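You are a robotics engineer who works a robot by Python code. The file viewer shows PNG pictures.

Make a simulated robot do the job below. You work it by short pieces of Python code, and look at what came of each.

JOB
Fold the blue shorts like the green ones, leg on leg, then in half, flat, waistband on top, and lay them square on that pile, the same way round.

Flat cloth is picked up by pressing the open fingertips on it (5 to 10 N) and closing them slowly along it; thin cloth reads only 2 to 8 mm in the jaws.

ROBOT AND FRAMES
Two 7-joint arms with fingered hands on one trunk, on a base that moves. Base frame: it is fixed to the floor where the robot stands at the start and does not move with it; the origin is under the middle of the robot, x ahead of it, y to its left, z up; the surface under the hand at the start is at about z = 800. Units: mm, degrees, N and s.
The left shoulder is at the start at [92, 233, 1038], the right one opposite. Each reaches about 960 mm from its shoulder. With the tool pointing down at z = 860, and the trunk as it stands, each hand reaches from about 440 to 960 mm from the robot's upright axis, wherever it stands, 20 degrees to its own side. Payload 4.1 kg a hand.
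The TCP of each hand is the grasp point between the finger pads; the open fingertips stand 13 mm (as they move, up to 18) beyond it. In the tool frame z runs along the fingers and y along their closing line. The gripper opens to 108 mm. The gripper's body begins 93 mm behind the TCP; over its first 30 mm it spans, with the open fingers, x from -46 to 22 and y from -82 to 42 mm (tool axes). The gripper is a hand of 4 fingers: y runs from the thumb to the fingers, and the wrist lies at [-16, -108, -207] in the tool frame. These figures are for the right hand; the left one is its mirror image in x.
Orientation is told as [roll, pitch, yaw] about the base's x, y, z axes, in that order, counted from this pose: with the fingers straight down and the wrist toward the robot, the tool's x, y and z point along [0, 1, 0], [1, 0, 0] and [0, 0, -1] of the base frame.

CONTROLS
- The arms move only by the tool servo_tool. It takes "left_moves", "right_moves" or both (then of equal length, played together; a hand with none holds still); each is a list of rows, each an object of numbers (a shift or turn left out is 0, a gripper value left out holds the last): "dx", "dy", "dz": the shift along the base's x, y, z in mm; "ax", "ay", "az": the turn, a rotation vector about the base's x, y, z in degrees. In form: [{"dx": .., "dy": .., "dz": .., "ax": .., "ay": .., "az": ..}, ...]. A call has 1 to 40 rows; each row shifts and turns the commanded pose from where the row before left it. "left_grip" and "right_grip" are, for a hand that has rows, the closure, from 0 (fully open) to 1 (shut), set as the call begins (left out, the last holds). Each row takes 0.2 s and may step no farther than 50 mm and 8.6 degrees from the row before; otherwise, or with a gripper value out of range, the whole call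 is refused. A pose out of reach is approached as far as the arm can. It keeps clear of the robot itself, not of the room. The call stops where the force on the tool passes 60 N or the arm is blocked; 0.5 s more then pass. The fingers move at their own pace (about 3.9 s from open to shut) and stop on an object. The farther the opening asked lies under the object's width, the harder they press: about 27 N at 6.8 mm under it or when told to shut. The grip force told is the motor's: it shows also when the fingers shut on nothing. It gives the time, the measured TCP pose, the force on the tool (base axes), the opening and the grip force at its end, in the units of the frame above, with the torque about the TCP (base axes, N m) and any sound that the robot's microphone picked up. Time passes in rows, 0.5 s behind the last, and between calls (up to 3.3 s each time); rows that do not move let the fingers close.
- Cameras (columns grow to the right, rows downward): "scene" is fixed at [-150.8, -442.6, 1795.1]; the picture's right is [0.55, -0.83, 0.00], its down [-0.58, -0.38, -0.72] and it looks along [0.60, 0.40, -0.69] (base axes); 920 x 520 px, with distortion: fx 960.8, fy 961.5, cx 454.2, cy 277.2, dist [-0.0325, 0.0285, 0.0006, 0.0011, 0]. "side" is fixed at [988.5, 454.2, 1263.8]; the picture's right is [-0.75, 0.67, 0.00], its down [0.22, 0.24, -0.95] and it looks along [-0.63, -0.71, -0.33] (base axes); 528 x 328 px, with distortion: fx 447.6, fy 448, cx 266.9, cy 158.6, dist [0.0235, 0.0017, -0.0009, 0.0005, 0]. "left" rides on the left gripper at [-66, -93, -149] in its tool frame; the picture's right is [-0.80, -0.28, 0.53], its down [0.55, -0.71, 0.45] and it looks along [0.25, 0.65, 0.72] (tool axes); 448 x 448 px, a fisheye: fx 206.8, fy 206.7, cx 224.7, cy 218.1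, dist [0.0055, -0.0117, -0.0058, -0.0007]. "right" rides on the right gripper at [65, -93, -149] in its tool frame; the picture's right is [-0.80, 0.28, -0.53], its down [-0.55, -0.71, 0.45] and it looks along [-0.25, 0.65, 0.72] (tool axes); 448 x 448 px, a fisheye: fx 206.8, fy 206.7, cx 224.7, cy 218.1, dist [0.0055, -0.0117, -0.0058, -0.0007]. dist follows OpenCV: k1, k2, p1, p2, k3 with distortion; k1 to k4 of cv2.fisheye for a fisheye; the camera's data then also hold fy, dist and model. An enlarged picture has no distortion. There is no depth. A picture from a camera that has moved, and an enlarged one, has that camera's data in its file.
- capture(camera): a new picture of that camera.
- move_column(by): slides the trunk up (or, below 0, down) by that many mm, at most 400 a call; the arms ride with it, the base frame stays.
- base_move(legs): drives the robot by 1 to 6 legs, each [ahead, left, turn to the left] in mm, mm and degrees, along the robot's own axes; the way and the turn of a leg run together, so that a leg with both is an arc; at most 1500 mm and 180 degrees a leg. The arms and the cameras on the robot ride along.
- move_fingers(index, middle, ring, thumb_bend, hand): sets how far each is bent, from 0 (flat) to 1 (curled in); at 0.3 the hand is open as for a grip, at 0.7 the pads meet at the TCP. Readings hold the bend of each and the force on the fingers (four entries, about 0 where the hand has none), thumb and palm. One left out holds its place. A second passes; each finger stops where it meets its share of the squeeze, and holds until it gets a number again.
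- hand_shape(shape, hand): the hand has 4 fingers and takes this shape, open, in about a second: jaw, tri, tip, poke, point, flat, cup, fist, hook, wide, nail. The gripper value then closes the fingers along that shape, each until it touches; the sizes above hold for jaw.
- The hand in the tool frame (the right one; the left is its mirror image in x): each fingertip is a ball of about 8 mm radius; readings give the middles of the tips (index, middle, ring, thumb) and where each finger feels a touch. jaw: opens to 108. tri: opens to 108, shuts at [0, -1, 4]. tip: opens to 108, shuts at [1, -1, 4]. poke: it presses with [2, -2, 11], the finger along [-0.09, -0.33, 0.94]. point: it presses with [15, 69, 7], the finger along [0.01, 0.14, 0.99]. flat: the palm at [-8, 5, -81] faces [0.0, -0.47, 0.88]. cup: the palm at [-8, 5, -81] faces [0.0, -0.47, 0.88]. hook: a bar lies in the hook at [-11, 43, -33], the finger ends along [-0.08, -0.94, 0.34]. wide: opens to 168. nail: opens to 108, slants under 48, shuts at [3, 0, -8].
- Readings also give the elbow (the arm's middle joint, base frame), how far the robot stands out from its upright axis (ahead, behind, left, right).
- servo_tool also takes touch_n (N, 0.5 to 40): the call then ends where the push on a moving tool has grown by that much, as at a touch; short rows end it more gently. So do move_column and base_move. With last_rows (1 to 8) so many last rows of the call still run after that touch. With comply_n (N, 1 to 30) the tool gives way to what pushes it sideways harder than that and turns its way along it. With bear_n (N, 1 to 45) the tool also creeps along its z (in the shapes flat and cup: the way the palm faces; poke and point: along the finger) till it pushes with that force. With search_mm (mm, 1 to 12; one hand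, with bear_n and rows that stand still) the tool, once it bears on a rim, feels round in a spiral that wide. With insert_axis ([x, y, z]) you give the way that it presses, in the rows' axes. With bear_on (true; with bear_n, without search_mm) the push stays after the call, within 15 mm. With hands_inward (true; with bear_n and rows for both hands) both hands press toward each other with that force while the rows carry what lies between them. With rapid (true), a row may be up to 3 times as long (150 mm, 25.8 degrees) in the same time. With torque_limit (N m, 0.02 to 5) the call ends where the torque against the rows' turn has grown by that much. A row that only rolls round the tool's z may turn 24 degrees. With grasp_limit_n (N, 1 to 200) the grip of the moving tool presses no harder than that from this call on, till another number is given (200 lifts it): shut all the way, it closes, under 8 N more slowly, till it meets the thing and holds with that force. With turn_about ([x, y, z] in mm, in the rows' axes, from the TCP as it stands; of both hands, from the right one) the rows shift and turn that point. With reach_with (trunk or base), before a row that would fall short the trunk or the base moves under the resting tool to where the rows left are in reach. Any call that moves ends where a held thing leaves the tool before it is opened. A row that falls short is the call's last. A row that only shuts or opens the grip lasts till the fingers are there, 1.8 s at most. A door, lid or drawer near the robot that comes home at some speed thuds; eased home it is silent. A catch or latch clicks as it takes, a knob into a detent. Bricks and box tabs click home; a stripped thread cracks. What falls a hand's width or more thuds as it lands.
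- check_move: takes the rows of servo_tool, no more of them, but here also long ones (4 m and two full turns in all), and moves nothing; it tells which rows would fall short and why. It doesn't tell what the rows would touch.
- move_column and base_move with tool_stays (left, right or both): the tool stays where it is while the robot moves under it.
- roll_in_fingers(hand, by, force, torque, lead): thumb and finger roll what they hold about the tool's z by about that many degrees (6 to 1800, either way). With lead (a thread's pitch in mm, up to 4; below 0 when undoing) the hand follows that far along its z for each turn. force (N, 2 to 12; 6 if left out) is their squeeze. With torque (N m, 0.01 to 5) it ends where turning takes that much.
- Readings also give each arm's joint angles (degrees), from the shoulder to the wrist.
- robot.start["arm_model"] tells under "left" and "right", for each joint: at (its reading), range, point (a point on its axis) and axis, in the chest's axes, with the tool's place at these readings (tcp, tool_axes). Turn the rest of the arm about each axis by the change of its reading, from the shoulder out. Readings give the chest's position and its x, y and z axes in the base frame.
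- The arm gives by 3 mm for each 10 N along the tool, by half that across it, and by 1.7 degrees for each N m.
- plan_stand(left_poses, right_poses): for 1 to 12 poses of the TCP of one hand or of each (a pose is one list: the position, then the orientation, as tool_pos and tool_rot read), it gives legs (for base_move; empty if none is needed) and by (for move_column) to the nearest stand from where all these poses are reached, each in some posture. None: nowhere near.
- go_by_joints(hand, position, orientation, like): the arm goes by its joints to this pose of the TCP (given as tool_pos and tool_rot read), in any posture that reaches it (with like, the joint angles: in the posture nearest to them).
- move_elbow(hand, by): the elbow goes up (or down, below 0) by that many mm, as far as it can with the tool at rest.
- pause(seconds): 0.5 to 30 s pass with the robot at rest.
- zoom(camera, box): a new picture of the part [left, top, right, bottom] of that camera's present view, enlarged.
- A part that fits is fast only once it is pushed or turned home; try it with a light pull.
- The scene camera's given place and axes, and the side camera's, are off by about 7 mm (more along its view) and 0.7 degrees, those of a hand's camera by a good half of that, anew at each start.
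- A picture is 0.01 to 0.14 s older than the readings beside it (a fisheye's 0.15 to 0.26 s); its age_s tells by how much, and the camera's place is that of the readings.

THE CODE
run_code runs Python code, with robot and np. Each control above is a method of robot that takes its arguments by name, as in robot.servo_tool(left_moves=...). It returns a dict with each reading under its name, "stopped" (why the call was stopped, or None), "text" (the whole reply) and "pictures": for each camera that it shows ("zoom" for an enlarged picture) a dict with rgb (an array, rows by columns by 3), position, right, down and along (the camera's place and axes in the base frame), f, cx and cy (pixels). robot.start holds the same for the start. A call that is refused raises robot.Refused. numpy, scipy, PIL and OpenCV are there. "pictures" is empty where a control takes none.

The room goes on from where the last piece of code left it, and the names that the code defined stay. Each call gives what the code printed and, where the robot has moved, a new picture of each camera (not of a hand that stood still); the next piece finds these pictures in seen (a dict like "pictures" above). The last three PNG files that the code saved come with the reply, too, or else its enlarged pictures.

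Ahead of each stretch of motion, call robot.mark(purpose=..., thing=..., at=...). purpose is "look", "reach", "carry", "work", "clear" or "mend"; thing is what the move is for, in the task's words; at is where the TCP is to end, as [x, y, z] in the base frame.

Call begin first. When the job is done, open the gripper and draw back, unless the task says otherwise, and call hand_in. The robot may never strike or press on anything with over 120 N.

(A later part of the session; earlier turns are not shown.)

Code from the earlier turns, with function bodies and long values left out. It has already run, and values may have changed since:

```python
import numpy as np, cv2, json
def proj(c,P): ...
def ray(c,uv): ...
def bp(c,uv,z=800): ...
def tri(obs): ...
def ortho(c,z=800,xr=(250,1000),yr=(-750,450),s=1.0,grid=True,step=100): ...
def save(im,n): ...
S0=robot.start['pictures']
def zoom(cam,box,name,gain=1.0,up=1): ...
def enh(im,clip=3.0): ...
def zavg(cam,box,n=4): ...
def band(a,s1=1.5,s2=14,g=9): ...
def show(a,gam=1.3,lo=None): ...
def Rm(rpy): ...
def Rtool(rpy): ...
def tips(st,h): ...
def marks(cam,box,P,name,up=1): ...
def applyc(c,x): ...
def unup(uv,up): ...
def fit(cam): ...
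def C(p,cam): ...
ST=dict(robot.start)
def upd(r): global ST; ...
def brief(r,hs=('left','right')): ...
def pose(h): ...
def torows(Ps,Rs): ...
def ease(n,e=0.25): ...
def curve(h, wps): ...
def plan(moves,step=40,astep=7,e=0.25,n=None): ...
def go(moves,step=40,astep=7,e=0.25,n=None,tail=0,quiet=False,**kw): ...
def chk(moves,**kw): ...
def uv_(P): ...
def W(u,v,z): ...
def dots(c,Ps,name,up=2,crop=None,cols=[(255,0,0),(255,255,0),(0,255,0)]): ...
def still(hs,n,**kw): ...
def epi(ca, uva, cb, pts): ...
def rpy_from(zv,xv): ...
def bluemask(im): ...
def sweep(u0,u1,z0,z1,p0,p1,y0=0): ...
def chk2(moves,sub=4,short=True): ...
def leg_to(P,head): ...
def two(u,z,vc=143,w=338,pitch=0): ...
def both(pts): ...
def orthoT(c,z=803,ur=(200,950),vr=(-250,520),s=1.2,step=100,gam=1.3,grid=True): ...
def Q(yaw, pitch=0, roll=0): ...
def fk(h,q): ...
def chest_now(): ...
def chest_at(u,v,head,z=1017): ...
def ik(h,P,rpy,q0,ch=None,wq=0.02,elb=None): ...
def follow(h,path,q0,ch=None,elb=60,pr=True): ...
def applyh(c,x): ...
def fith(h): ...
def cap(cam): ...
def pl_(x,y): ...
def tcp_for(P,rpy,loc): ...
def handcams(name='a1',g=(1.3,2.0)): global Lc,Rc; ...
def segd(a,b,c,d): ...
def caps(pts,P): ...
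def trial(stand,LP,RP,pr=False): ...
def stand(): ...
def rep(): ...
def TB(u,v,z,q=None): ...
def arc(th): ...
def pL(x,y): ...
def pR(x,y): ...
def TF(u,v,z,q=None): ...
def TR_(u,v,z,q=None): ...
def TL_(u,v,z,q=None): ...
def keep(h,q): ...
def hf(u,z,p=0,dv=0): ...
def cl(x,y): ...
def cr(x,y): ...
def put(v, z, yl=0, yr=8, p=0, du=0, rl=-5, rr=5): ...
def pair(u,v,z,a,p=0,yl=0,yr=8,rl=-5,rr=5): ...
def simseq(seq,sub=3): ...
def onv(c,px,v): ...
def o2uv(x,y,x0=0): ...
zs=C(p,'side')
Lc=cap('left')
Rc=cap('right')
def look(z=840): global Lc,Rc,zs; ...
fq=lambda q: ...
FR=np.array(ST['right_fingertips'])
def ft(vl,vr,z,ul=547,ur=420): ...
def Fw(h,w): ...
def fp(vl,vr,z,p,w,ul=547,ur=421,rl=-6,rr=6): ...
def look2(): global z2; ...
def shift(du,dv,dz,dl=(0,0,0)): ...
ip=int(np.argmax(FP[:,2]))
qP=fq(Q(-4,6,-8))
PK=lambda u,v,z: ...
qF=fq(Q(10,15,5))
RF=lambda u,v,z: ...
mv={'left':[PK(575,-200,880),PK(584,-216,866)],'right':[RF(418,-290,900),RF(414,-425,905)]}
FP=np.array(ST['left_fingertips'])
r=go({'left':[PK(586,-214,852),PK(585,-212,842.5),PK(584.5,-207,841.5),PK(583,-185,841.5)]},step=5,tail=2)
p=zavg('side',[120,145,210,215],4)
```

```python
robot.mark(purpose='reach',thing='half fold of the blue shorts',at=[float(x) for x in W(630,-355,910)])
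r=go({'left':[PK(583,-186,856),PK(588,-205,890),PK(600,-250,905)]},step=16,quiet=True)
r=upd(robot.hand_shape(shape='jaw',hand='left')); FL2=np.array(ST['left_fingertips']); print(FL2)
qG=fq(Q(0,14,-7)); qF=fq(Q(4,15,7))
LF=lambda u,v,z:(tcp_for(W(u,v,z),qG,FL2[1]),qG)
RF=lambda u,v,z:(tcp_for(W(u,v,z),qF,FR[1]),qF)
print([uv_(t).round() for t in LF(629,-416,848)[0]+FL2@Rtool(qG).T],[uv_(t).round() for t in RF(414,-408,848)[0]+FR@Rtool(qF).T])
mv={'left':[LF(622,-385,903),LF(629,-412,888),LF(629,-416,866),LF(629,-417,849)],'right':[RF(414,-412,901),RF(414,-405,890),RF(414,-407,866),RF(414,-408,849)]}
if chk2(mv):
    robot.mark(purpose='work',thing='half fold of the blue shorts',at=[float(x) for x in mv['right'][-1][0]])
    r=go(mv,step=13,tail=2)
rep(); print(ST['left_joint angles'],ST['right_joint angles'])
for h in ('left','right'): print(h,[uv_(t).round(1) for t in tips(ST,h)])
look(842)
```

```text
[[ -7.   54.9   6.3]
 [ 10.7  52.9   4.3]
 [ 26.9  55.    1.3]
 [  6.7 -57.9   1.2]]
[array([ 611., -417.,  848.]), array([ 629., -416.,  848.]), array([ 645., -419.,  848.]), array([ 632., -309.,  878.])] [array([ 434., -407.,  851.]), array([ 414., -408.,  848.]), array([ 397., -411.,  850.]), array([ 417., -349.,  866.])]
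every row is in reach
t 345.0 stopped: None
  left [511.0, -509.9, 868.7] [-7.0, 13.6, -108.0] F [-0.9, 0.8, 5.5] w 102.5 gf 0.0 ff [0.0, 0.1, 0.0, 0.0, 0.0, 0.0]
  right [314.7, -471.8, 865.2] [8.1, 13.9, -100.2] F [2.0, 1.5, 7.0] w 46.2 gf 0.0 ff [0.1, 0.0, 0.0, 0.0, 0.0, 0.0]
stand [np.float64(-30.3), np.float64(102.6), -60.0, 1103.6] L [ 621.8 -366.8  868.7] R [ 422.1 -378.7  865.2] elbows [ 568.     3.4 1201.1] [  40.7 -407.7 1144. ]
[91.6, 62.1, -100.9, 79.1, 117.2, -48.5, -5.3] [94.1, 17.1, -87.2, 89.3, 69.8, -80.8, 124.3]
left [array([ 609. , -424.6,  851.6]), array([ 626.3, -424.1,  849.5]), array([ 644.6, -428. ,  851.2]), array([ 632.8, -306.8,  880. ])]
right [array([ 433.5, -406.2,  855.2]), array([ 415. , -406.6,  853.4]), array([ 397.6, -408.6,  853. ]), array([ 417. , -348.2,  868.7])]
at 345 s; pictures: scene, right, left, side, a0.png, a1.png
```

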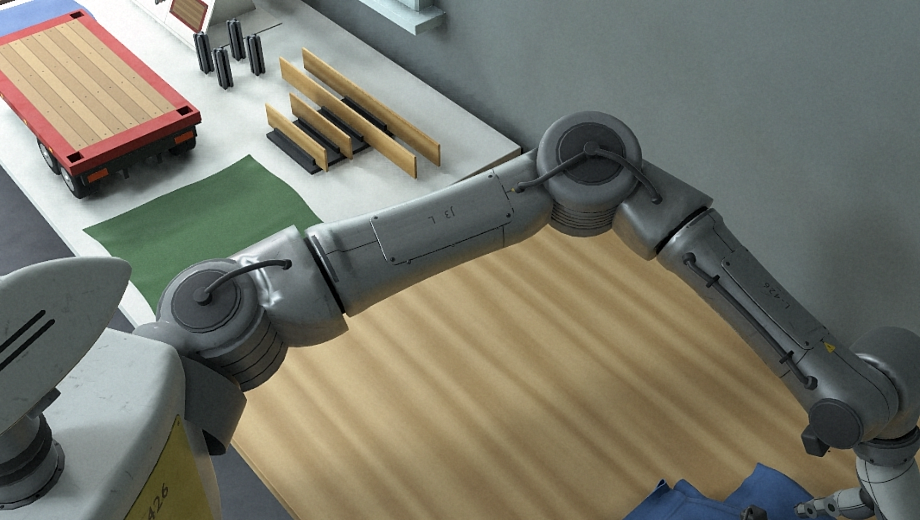

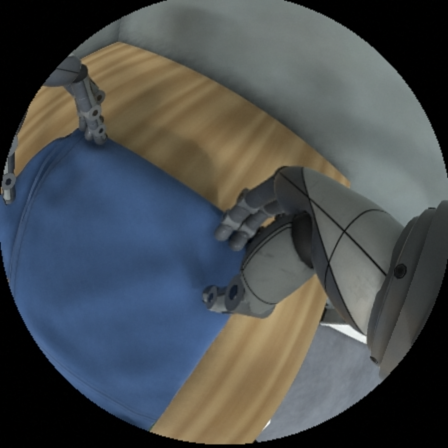

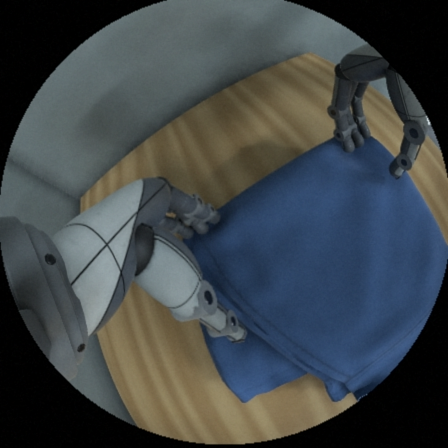

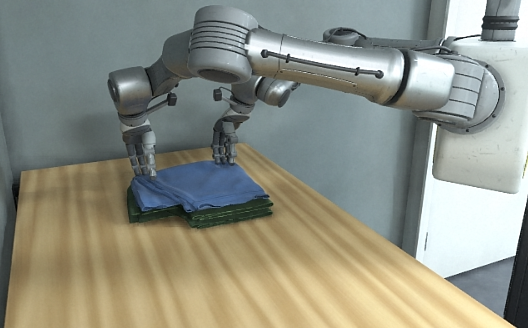

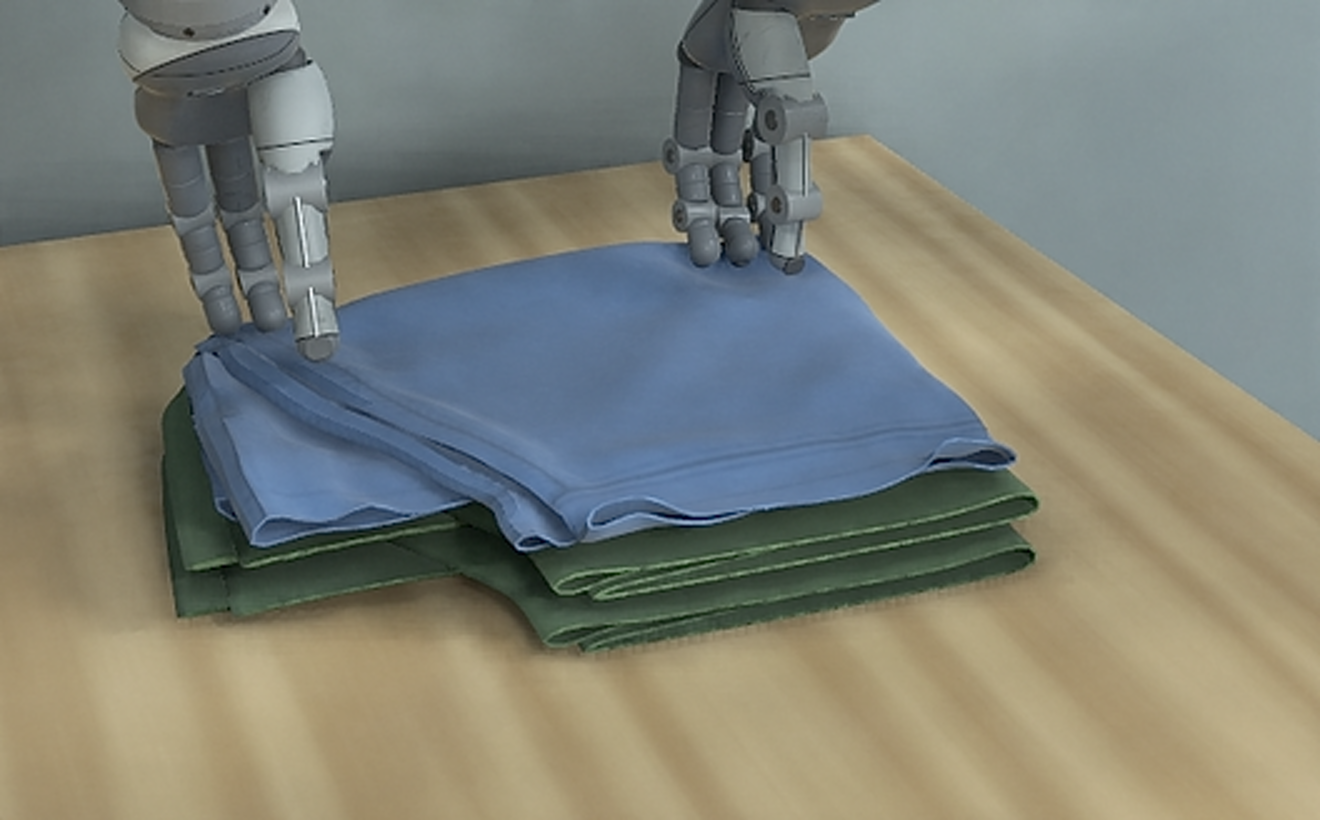

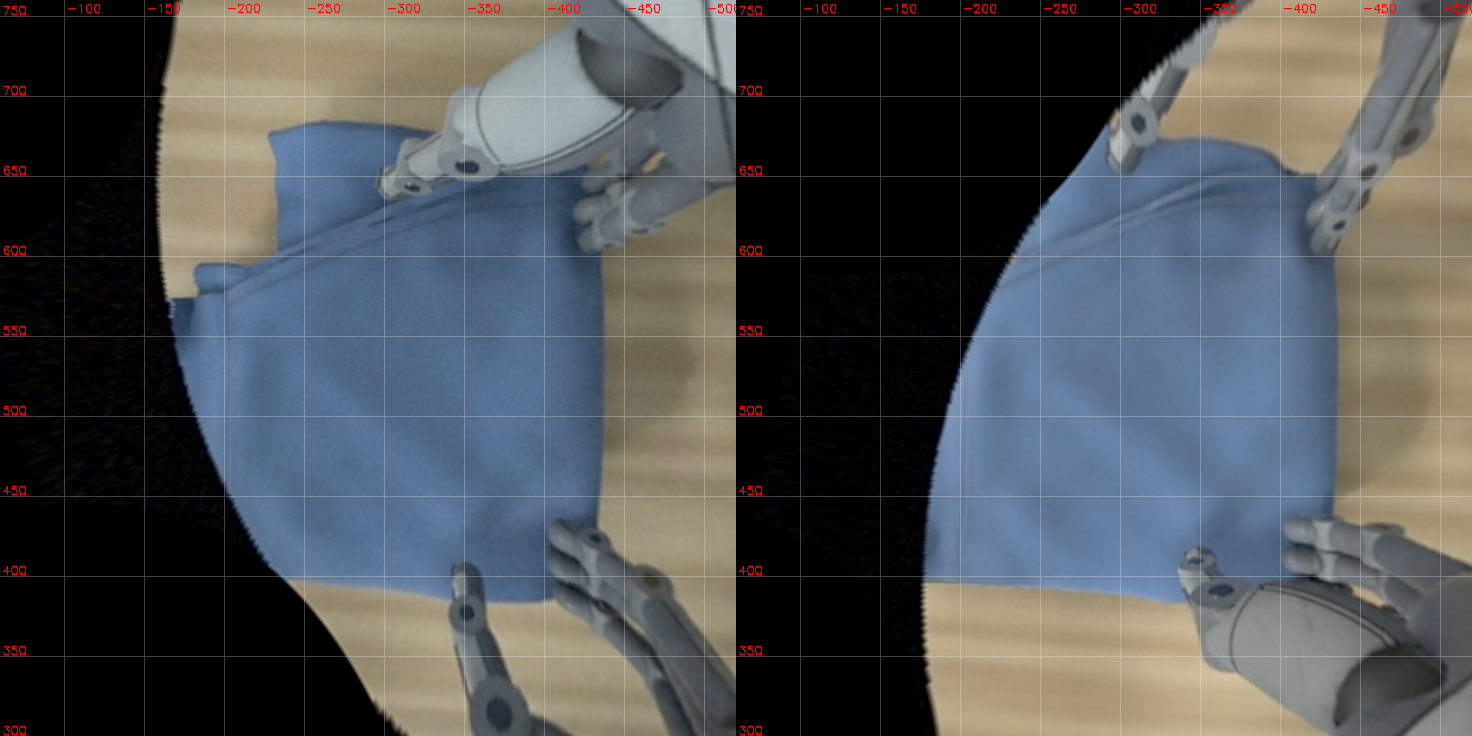

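```python
FL2=np.array(ST['left_fingertips']); qG=fq(Q(-6,14,-8)); qF=fq(Q(8,15,8))
robot.mark(purpose='reach',thing='half fold of the blue shorts',at=[float(x) for x in RF(455,-412,886)[0]])
mv={'left':[LF(626,-424,868),LF(618,-423,884),LF(585,-420,888)],'right':[RF(415,-407,868),RF(424,-408,884),RF(455,-412,888)]}
if chk2(mv): r=go(mv,step=12,tail=1)
rep()
look(842)
def heights():
    im=zs['avg']; b=(im[...,2]>im[...,0]+35)&(im[...,2]>im[...,1]+12)
    out=[]
    for x in range(90,325,18):
        ys=np.where(b[:,x])[0]
        if len(ys): P=onv(zs,np.array([x,ys[0]]),-415); out.append((int(P[0]),int(P[2])))
    print(out)
heights()
```

```text
every row is in reach
t 347.3 stopped: None
  left [479.1, -496.9, 905.0] [-9.5, 13.3, -114.3] F [1.4, -1.6, -0.6] w 103.6 gf 0.0 ff [0.0, 0.0, 0.1, 0.0, 0.0, 0.0]
  right [350.8, -486.2, 898.2] [10.5, 14.2, -96.3] F [1.5, 0.9, 1.1] w 46.8 gf 0.1 ff [0.1, 0.0, 0.0, 0.1, 0.1, 0.0]
stand [np.float64(-30.3), np.float64(102.6), -60.0, 1102.7] L [ 587.6 -362.1  905. ] R [ 460.7 -383.7  898.2] elbows [ 568.4   13.8 1219. ] [  58.5 -392.8 1154. ]
[(646, 857), (627, 858), (608, 857), (588, 860), (568, 861), (548, 862), (528, 863), (507, 863), (486, 863), (465, 863), (443, 863), (422, 861), (399, 861), (377, 850)]
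at 347 s; pictures: scene, right, left, side, a0.png, a1.png
```

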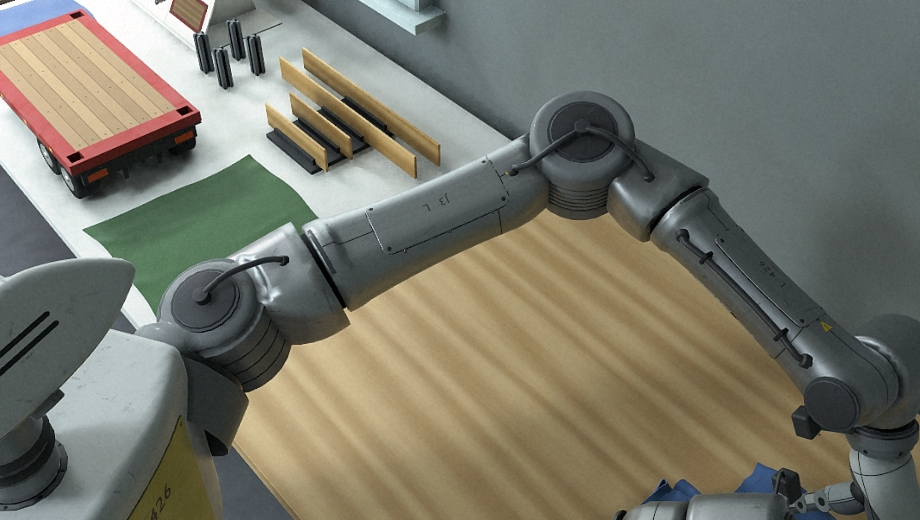

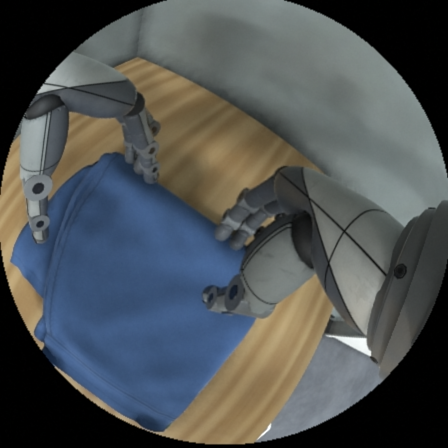

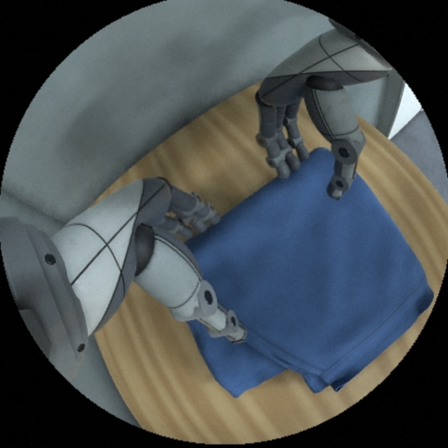

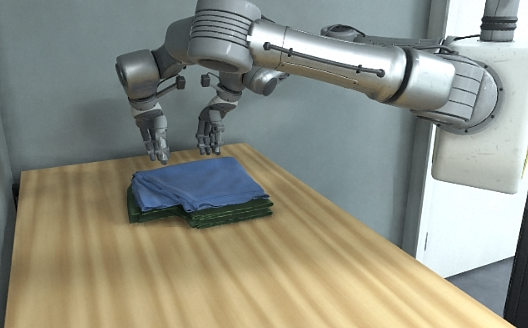

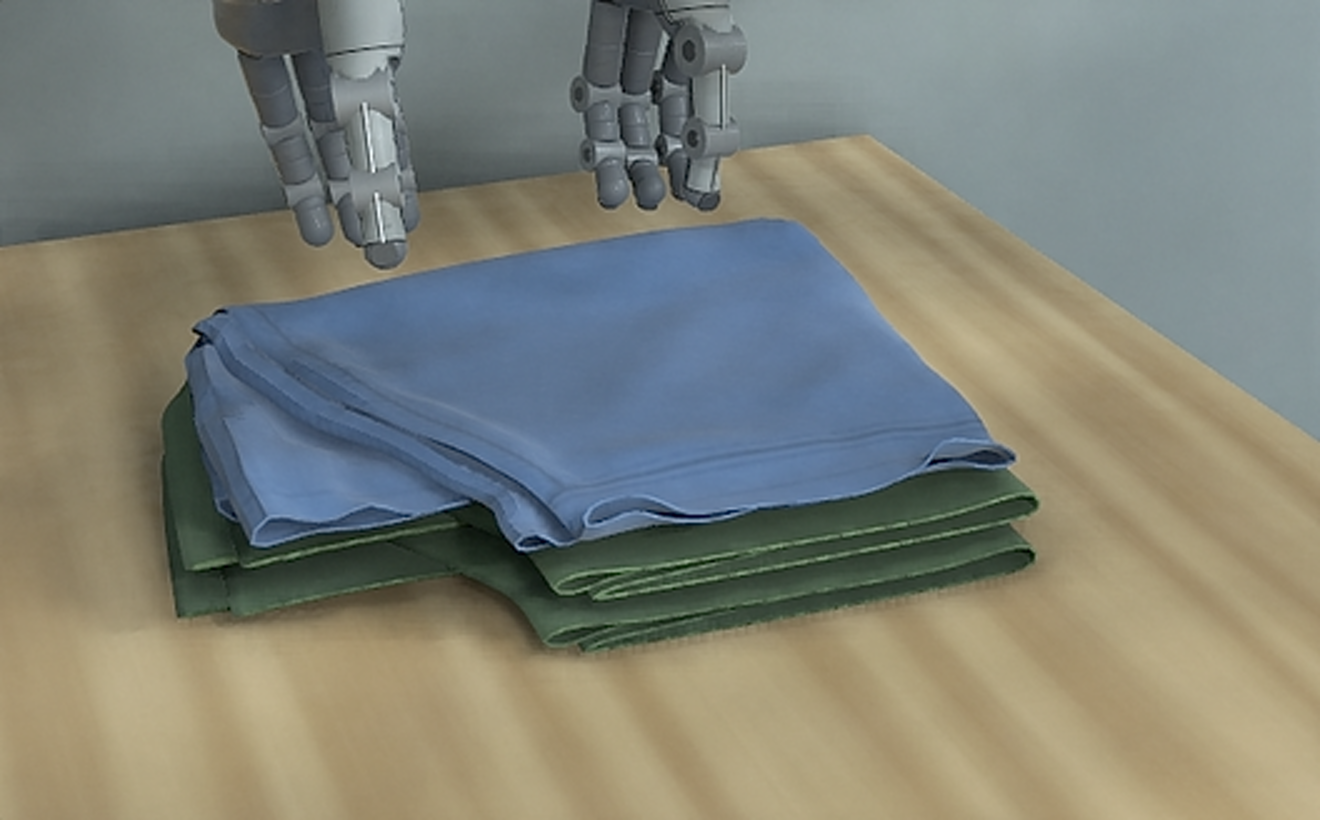

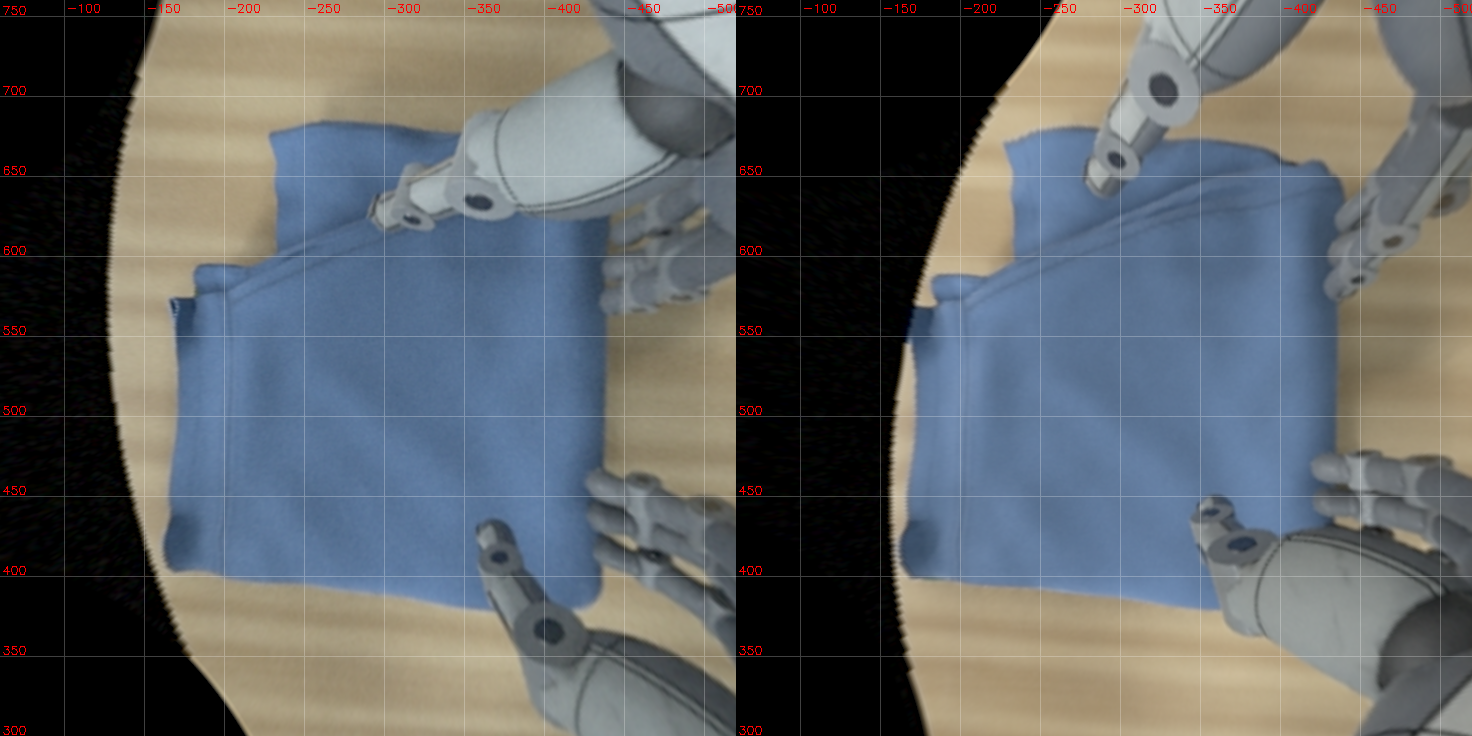

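```python
qG=fq(Q(-10,14,-10)); qF=fq(Q(12,15,10))
mv={'left':[LF(566,-420,872),LF(562,-420,848)],'right':[RF(468,-414,872),RF(472,-415,849)]}
print(uv_(mv['left'][-1][0]),uv_(mv['right'][-1][0]), [uv_(mv[h][-1][0]+Rtool(mv[h][-1][1])@np.array([x,-93,-149])).round() for h,x in (('left',-66),('right',65))])
if chk2(mv):
    robot.mark(purpose='work',thing='half fold of the blue shorts',at=[float(x) for x in mv['right'][-1][0]])
    r=go(mv,step=10,tail=2)
    up={'left':[LF(562,-420,872),LF(590,-400,930)],'right':[RF(472,-415,872),RF(450,-395,930)]}
    robot.mark(purpose='clear',thing='folded blue shorts',at=[float(x) for x in up['right'][-1][0]])
    r=go(up,step=18,tail=1)
rep(); print(ST['left_joint angles'],ST['right_joint angles'])
look(842); heights()
```

```text
[ 569.1 -362.6  866.2] [ 474.8 -385.8  861.9] [array([ 553., -298., 1042.]), array([ 491., -324., 1038.])]
every row is in reach
t 349.2 stopped: None
  left [460.5, -493.0, 867.7] [-12.7, 11.4, -119.2] F [1.9, -0.9, 4.5] w 103.9 gf 0.0 ff [0.1, 0.0, 0.0, 0.0, 0.0, 0.1]
  right [363.5, -491.9, 863.1] [13.2, 11.9, -91.9] F [2.3, -0.1, 3.2] w 46.8 gf 0.0 ff [0.0, 0.0, 0.1, 0.0, 0.1, 0.0]
t 350.9 stopped: None
  left [493.9, -480.4, 947.1] [-12.5, 12.2, -118.9] F [-1.7, -0.6, 0.1] w 103.6 gf 0.2 ff [0.1, 0.0, 0.0, 0.0, 0.1, 0.0]
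  right [348.0, -467.1, 942.0] [13.2, 12.6, -91.5] F [1.9, 0.3, 1.6] w 46.8 gf 0.1 ff [0.0, 0.0, 0.0, 0.0, 0.1, 0.0]
stand [np.float64(-30.3), np.float64(102.6), -60.0, 1101.8] L [ 597.9 -342.5  947.1] R [ 453.2 -365.9  942. ] elbows [ 571.9   32.3 1226. ] [  41.4 -402.4 1179. ]
[95.0, 67.2, -93.8, 80.6, 126.4, -60.8, -16.1] [98.7, 18.3, -82.0, 89.4, 71.1, -78.9, 117.5]
[(646, 858), (627, 858), (608, 857), (589, 855), (569, 854), (549, 855), (528, 858), (507, 859), (487, 858), (465, 858), (444, 859), (422, 861), (399, 863), (377, 850)]
at 351 s; pictures: scene, right, left, side, a0.png, a1.png
```

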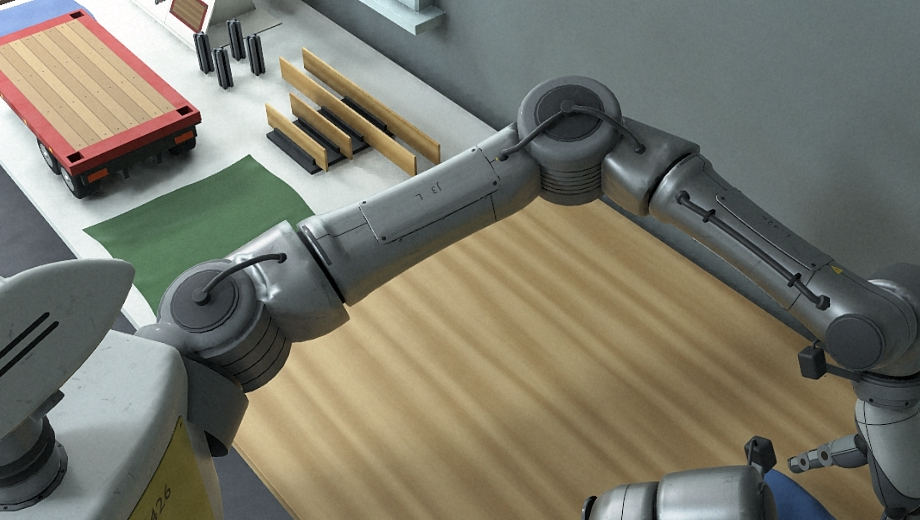

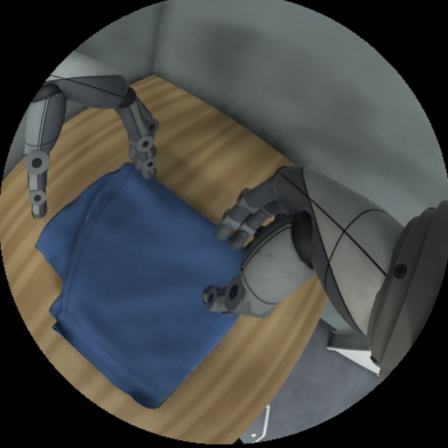

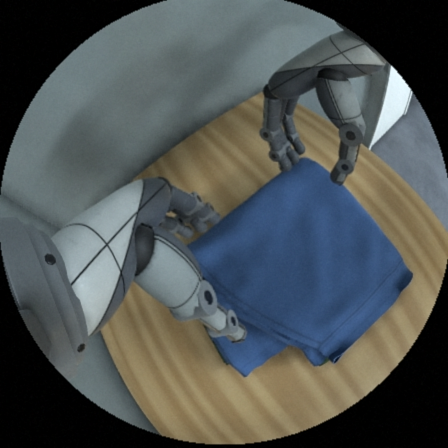

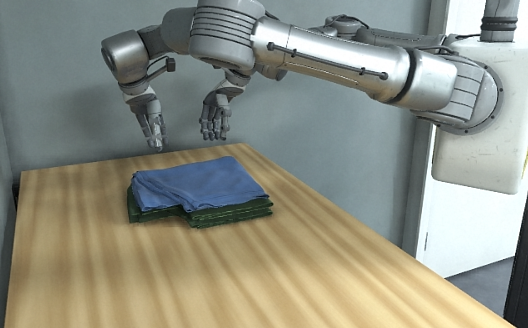

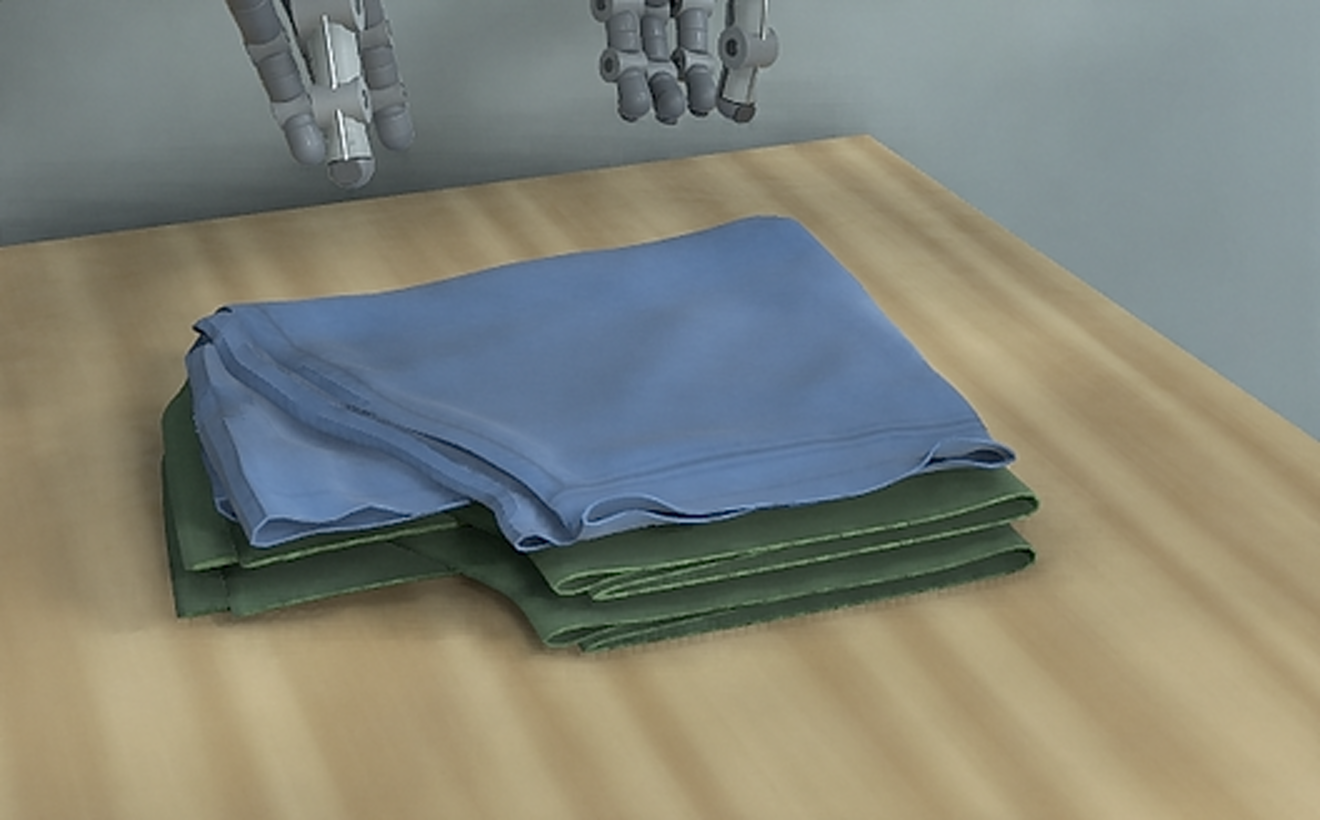

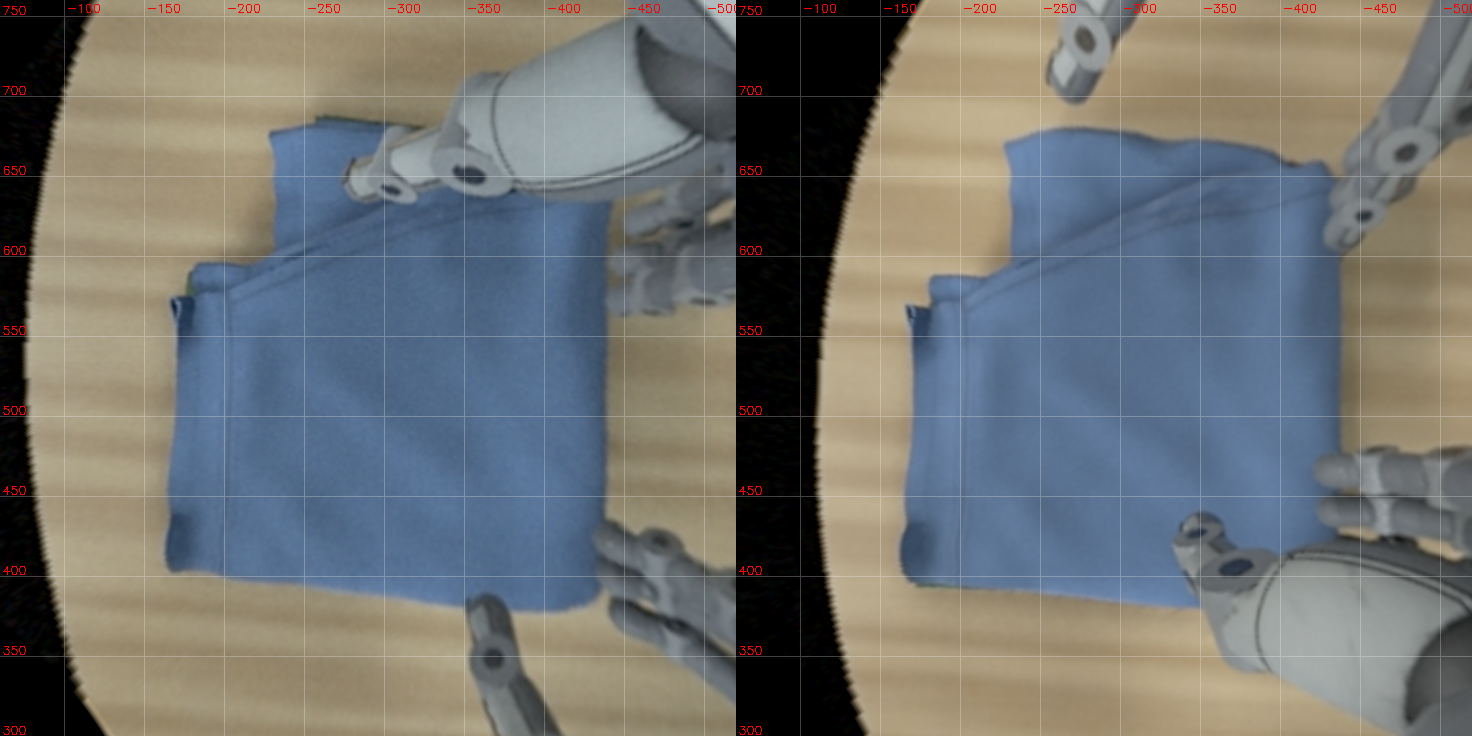

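```python
mv={'left':[(W(590,-290,1020),Q(-92,8,0)),(W(560,-170,1080),Q(-75,0,0))],'right':[(W(425,-365,1010),Q(-75,5,8)),(W(340,-360,1080),Q(-55,0,0))]}
robot.mark(purpose='clear',thing='folded blue shorts',at=[float(x) for x in mv['right'][-1][0]])
follow('left',mv['left'],ST['left_joint angles']); follow('right',mv['right'],ST['right_joint angles'])
if chk2(mv): r=go(mv,step=24,tail=3,left_grip=0,right_grip=0)
rep(); print(ST['left_joint angles'],ST['right_joint angles'])
look(842); heights()
sc=cap('scene'); save(np.vstack([S0['scene']['rgb'][:340,:560],sc['rgb'][:340,:560]]),'a2')
```

```text
left [ 590. -290. 1020.] [ 74  84 -59 106 104 -58  10] err 0.0 elbow [ 598.  157. 1184.] wrist [ 638. -182. 1222.]
left [ 560. -170. 1080.] [ 44  97 -18 129  91 -72  37] err 0.0 elbow [ 577.  265. 1182.] wrist [ 548.  -61. 1287.]
right [ 425. -365. 1010.] [  98   12  -68   82   68 -104   99] err 0.0 elbow [  73. -381. 1170.] wrist [ 400. -295. 1232.]
right [ 340. -360. 1080.] [  92   27  -56  111   62 -107   89] err 0.0 elbow [ -13. -440. 1163.] wrist [ 265. -281. 1287.]
every row is in reach
t 354.1 stopped: None
  left [499.7, -303.7, 1079.9] [-0.2, 0.2, -89.3] F [-1.0, -0.9, -0.5] w 103.6 gf 0.0 ff [0.0, 0.0, 0.0, 0.1, 0.0, 0.1]
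  right [240.1, -433.2, 1080.2] [0.0, 0.0, -69.4] F [1.5, 0.3, 2.1] w 104.4 gf 0.0 ff [0.0, 0.0, 0.0, 0.0, 0.0, 0.1]
stand [np.float64(-30.3), np.float64(102.6), -60.0, 1102.2] L [ 559.5 -169.9 1079.9] R [ 340.3 -359.9 1080.2] elbows [ 545.6  283.6 1257. ] [ -51.6 -422.1 1284. ]
[113.7, 105.5, -97.4, 131.7, 92.6, -58.2, 36.9] [109.7, 35.7, -77.7, 112.7, 75.0, -85.7, 97.5]
[(646, 858), (627, 858), (608, 857), (589, 855), (569, 854), (549, 855), (528, 858), (508, 858), (487, 858), (465, 858), (444, 859), (422, 861), (399, 863), (377, 849)]
at 354 s; pictures: scene, right, left, side, a0.png, a1.png, a2.png
```

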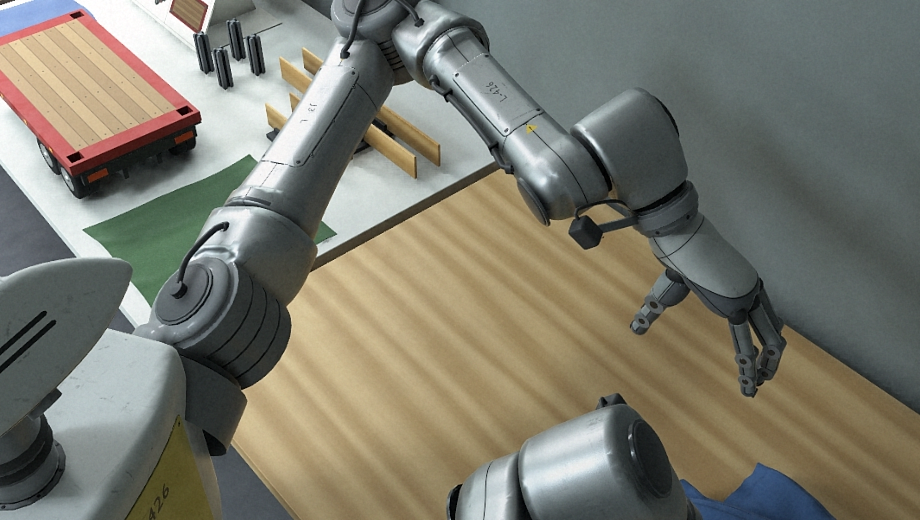

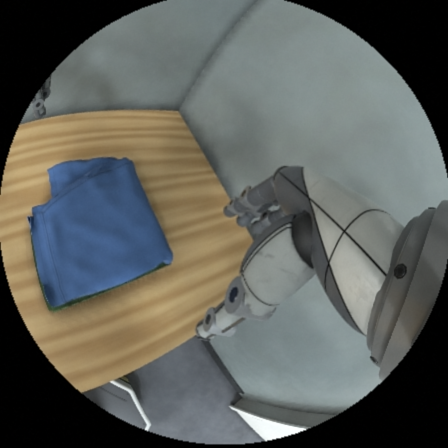

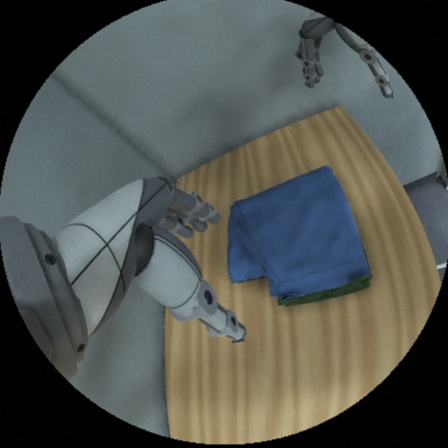

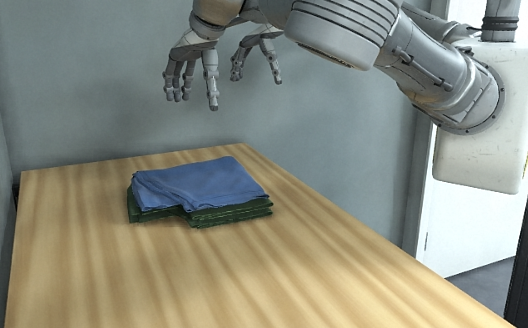

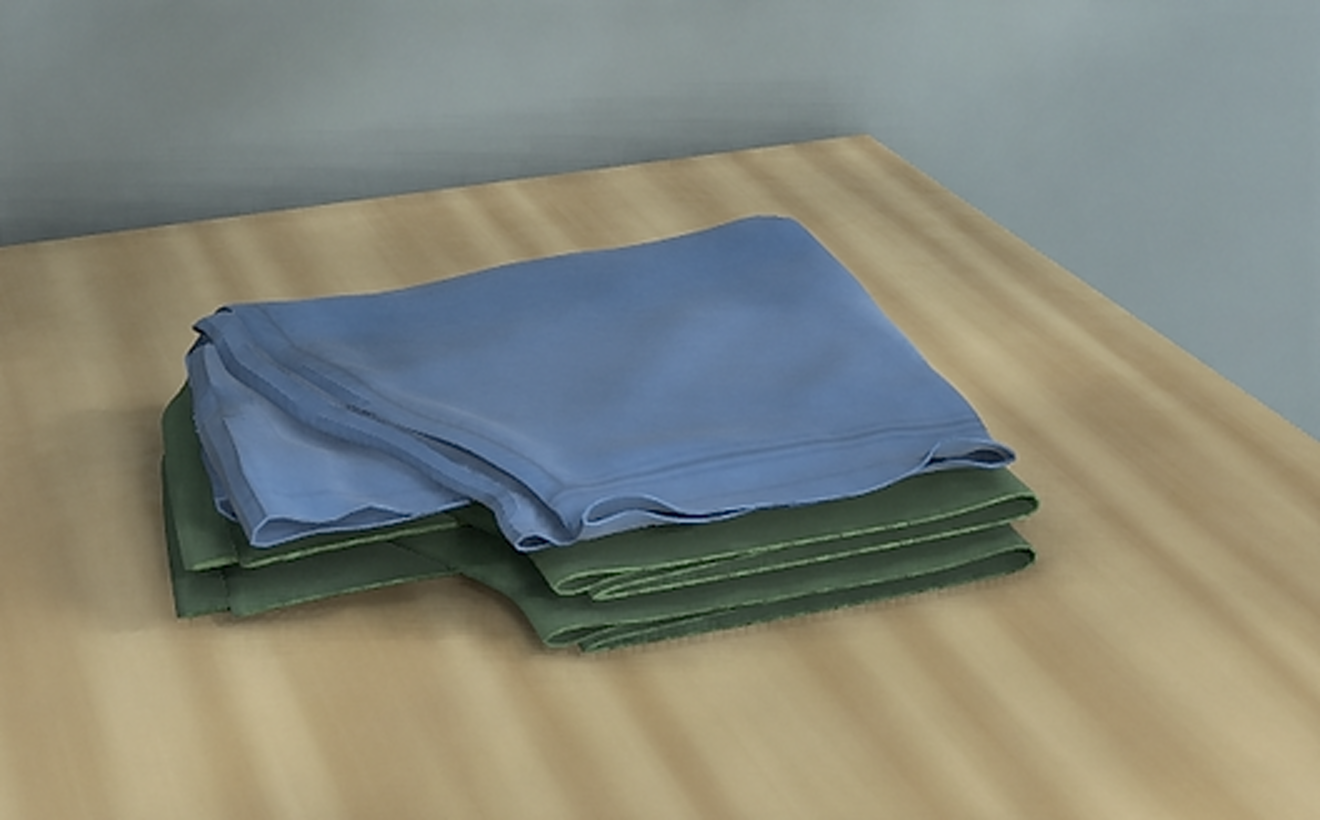

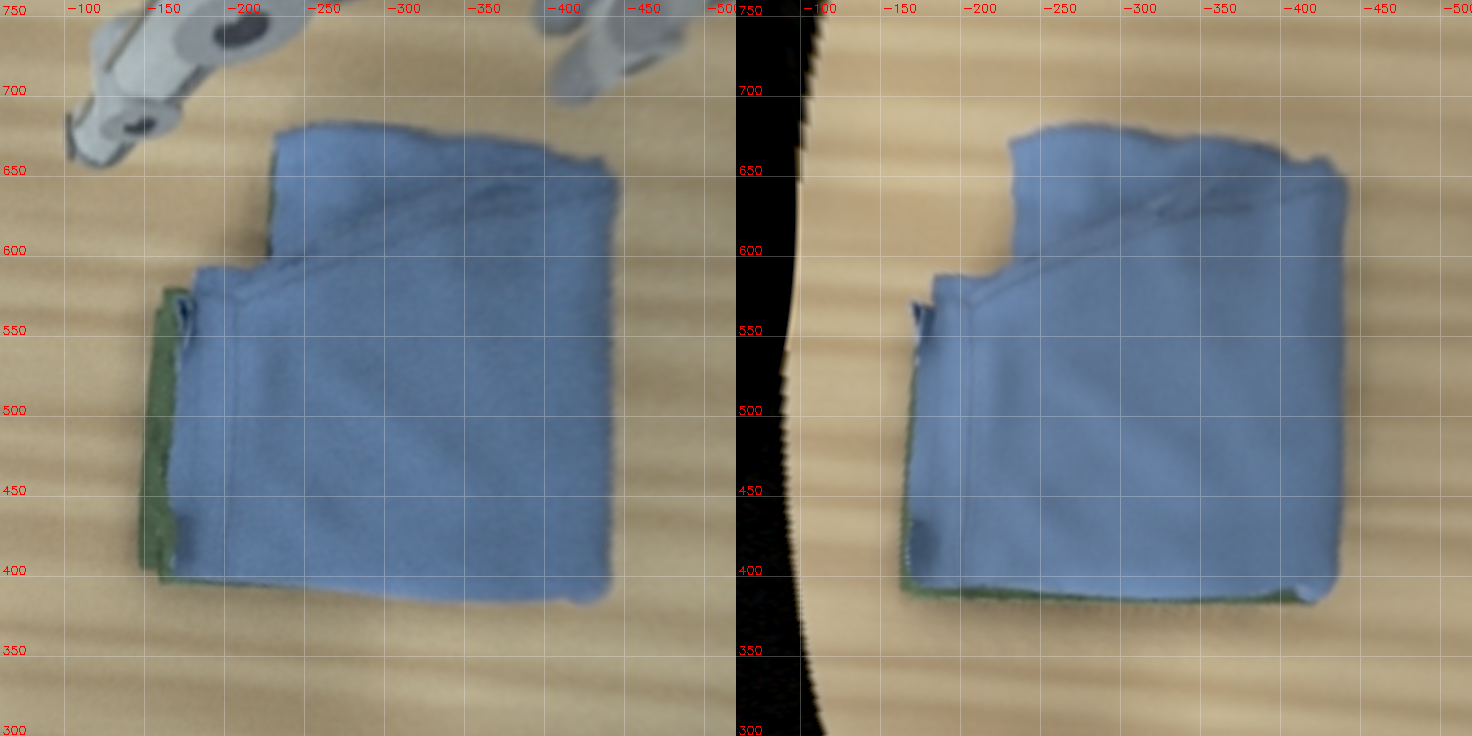

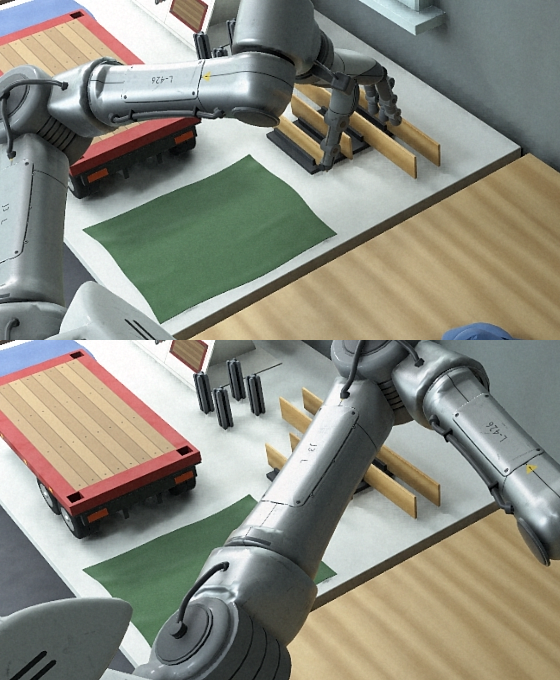

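Request:
hand_in()

```text
Handed in.
```

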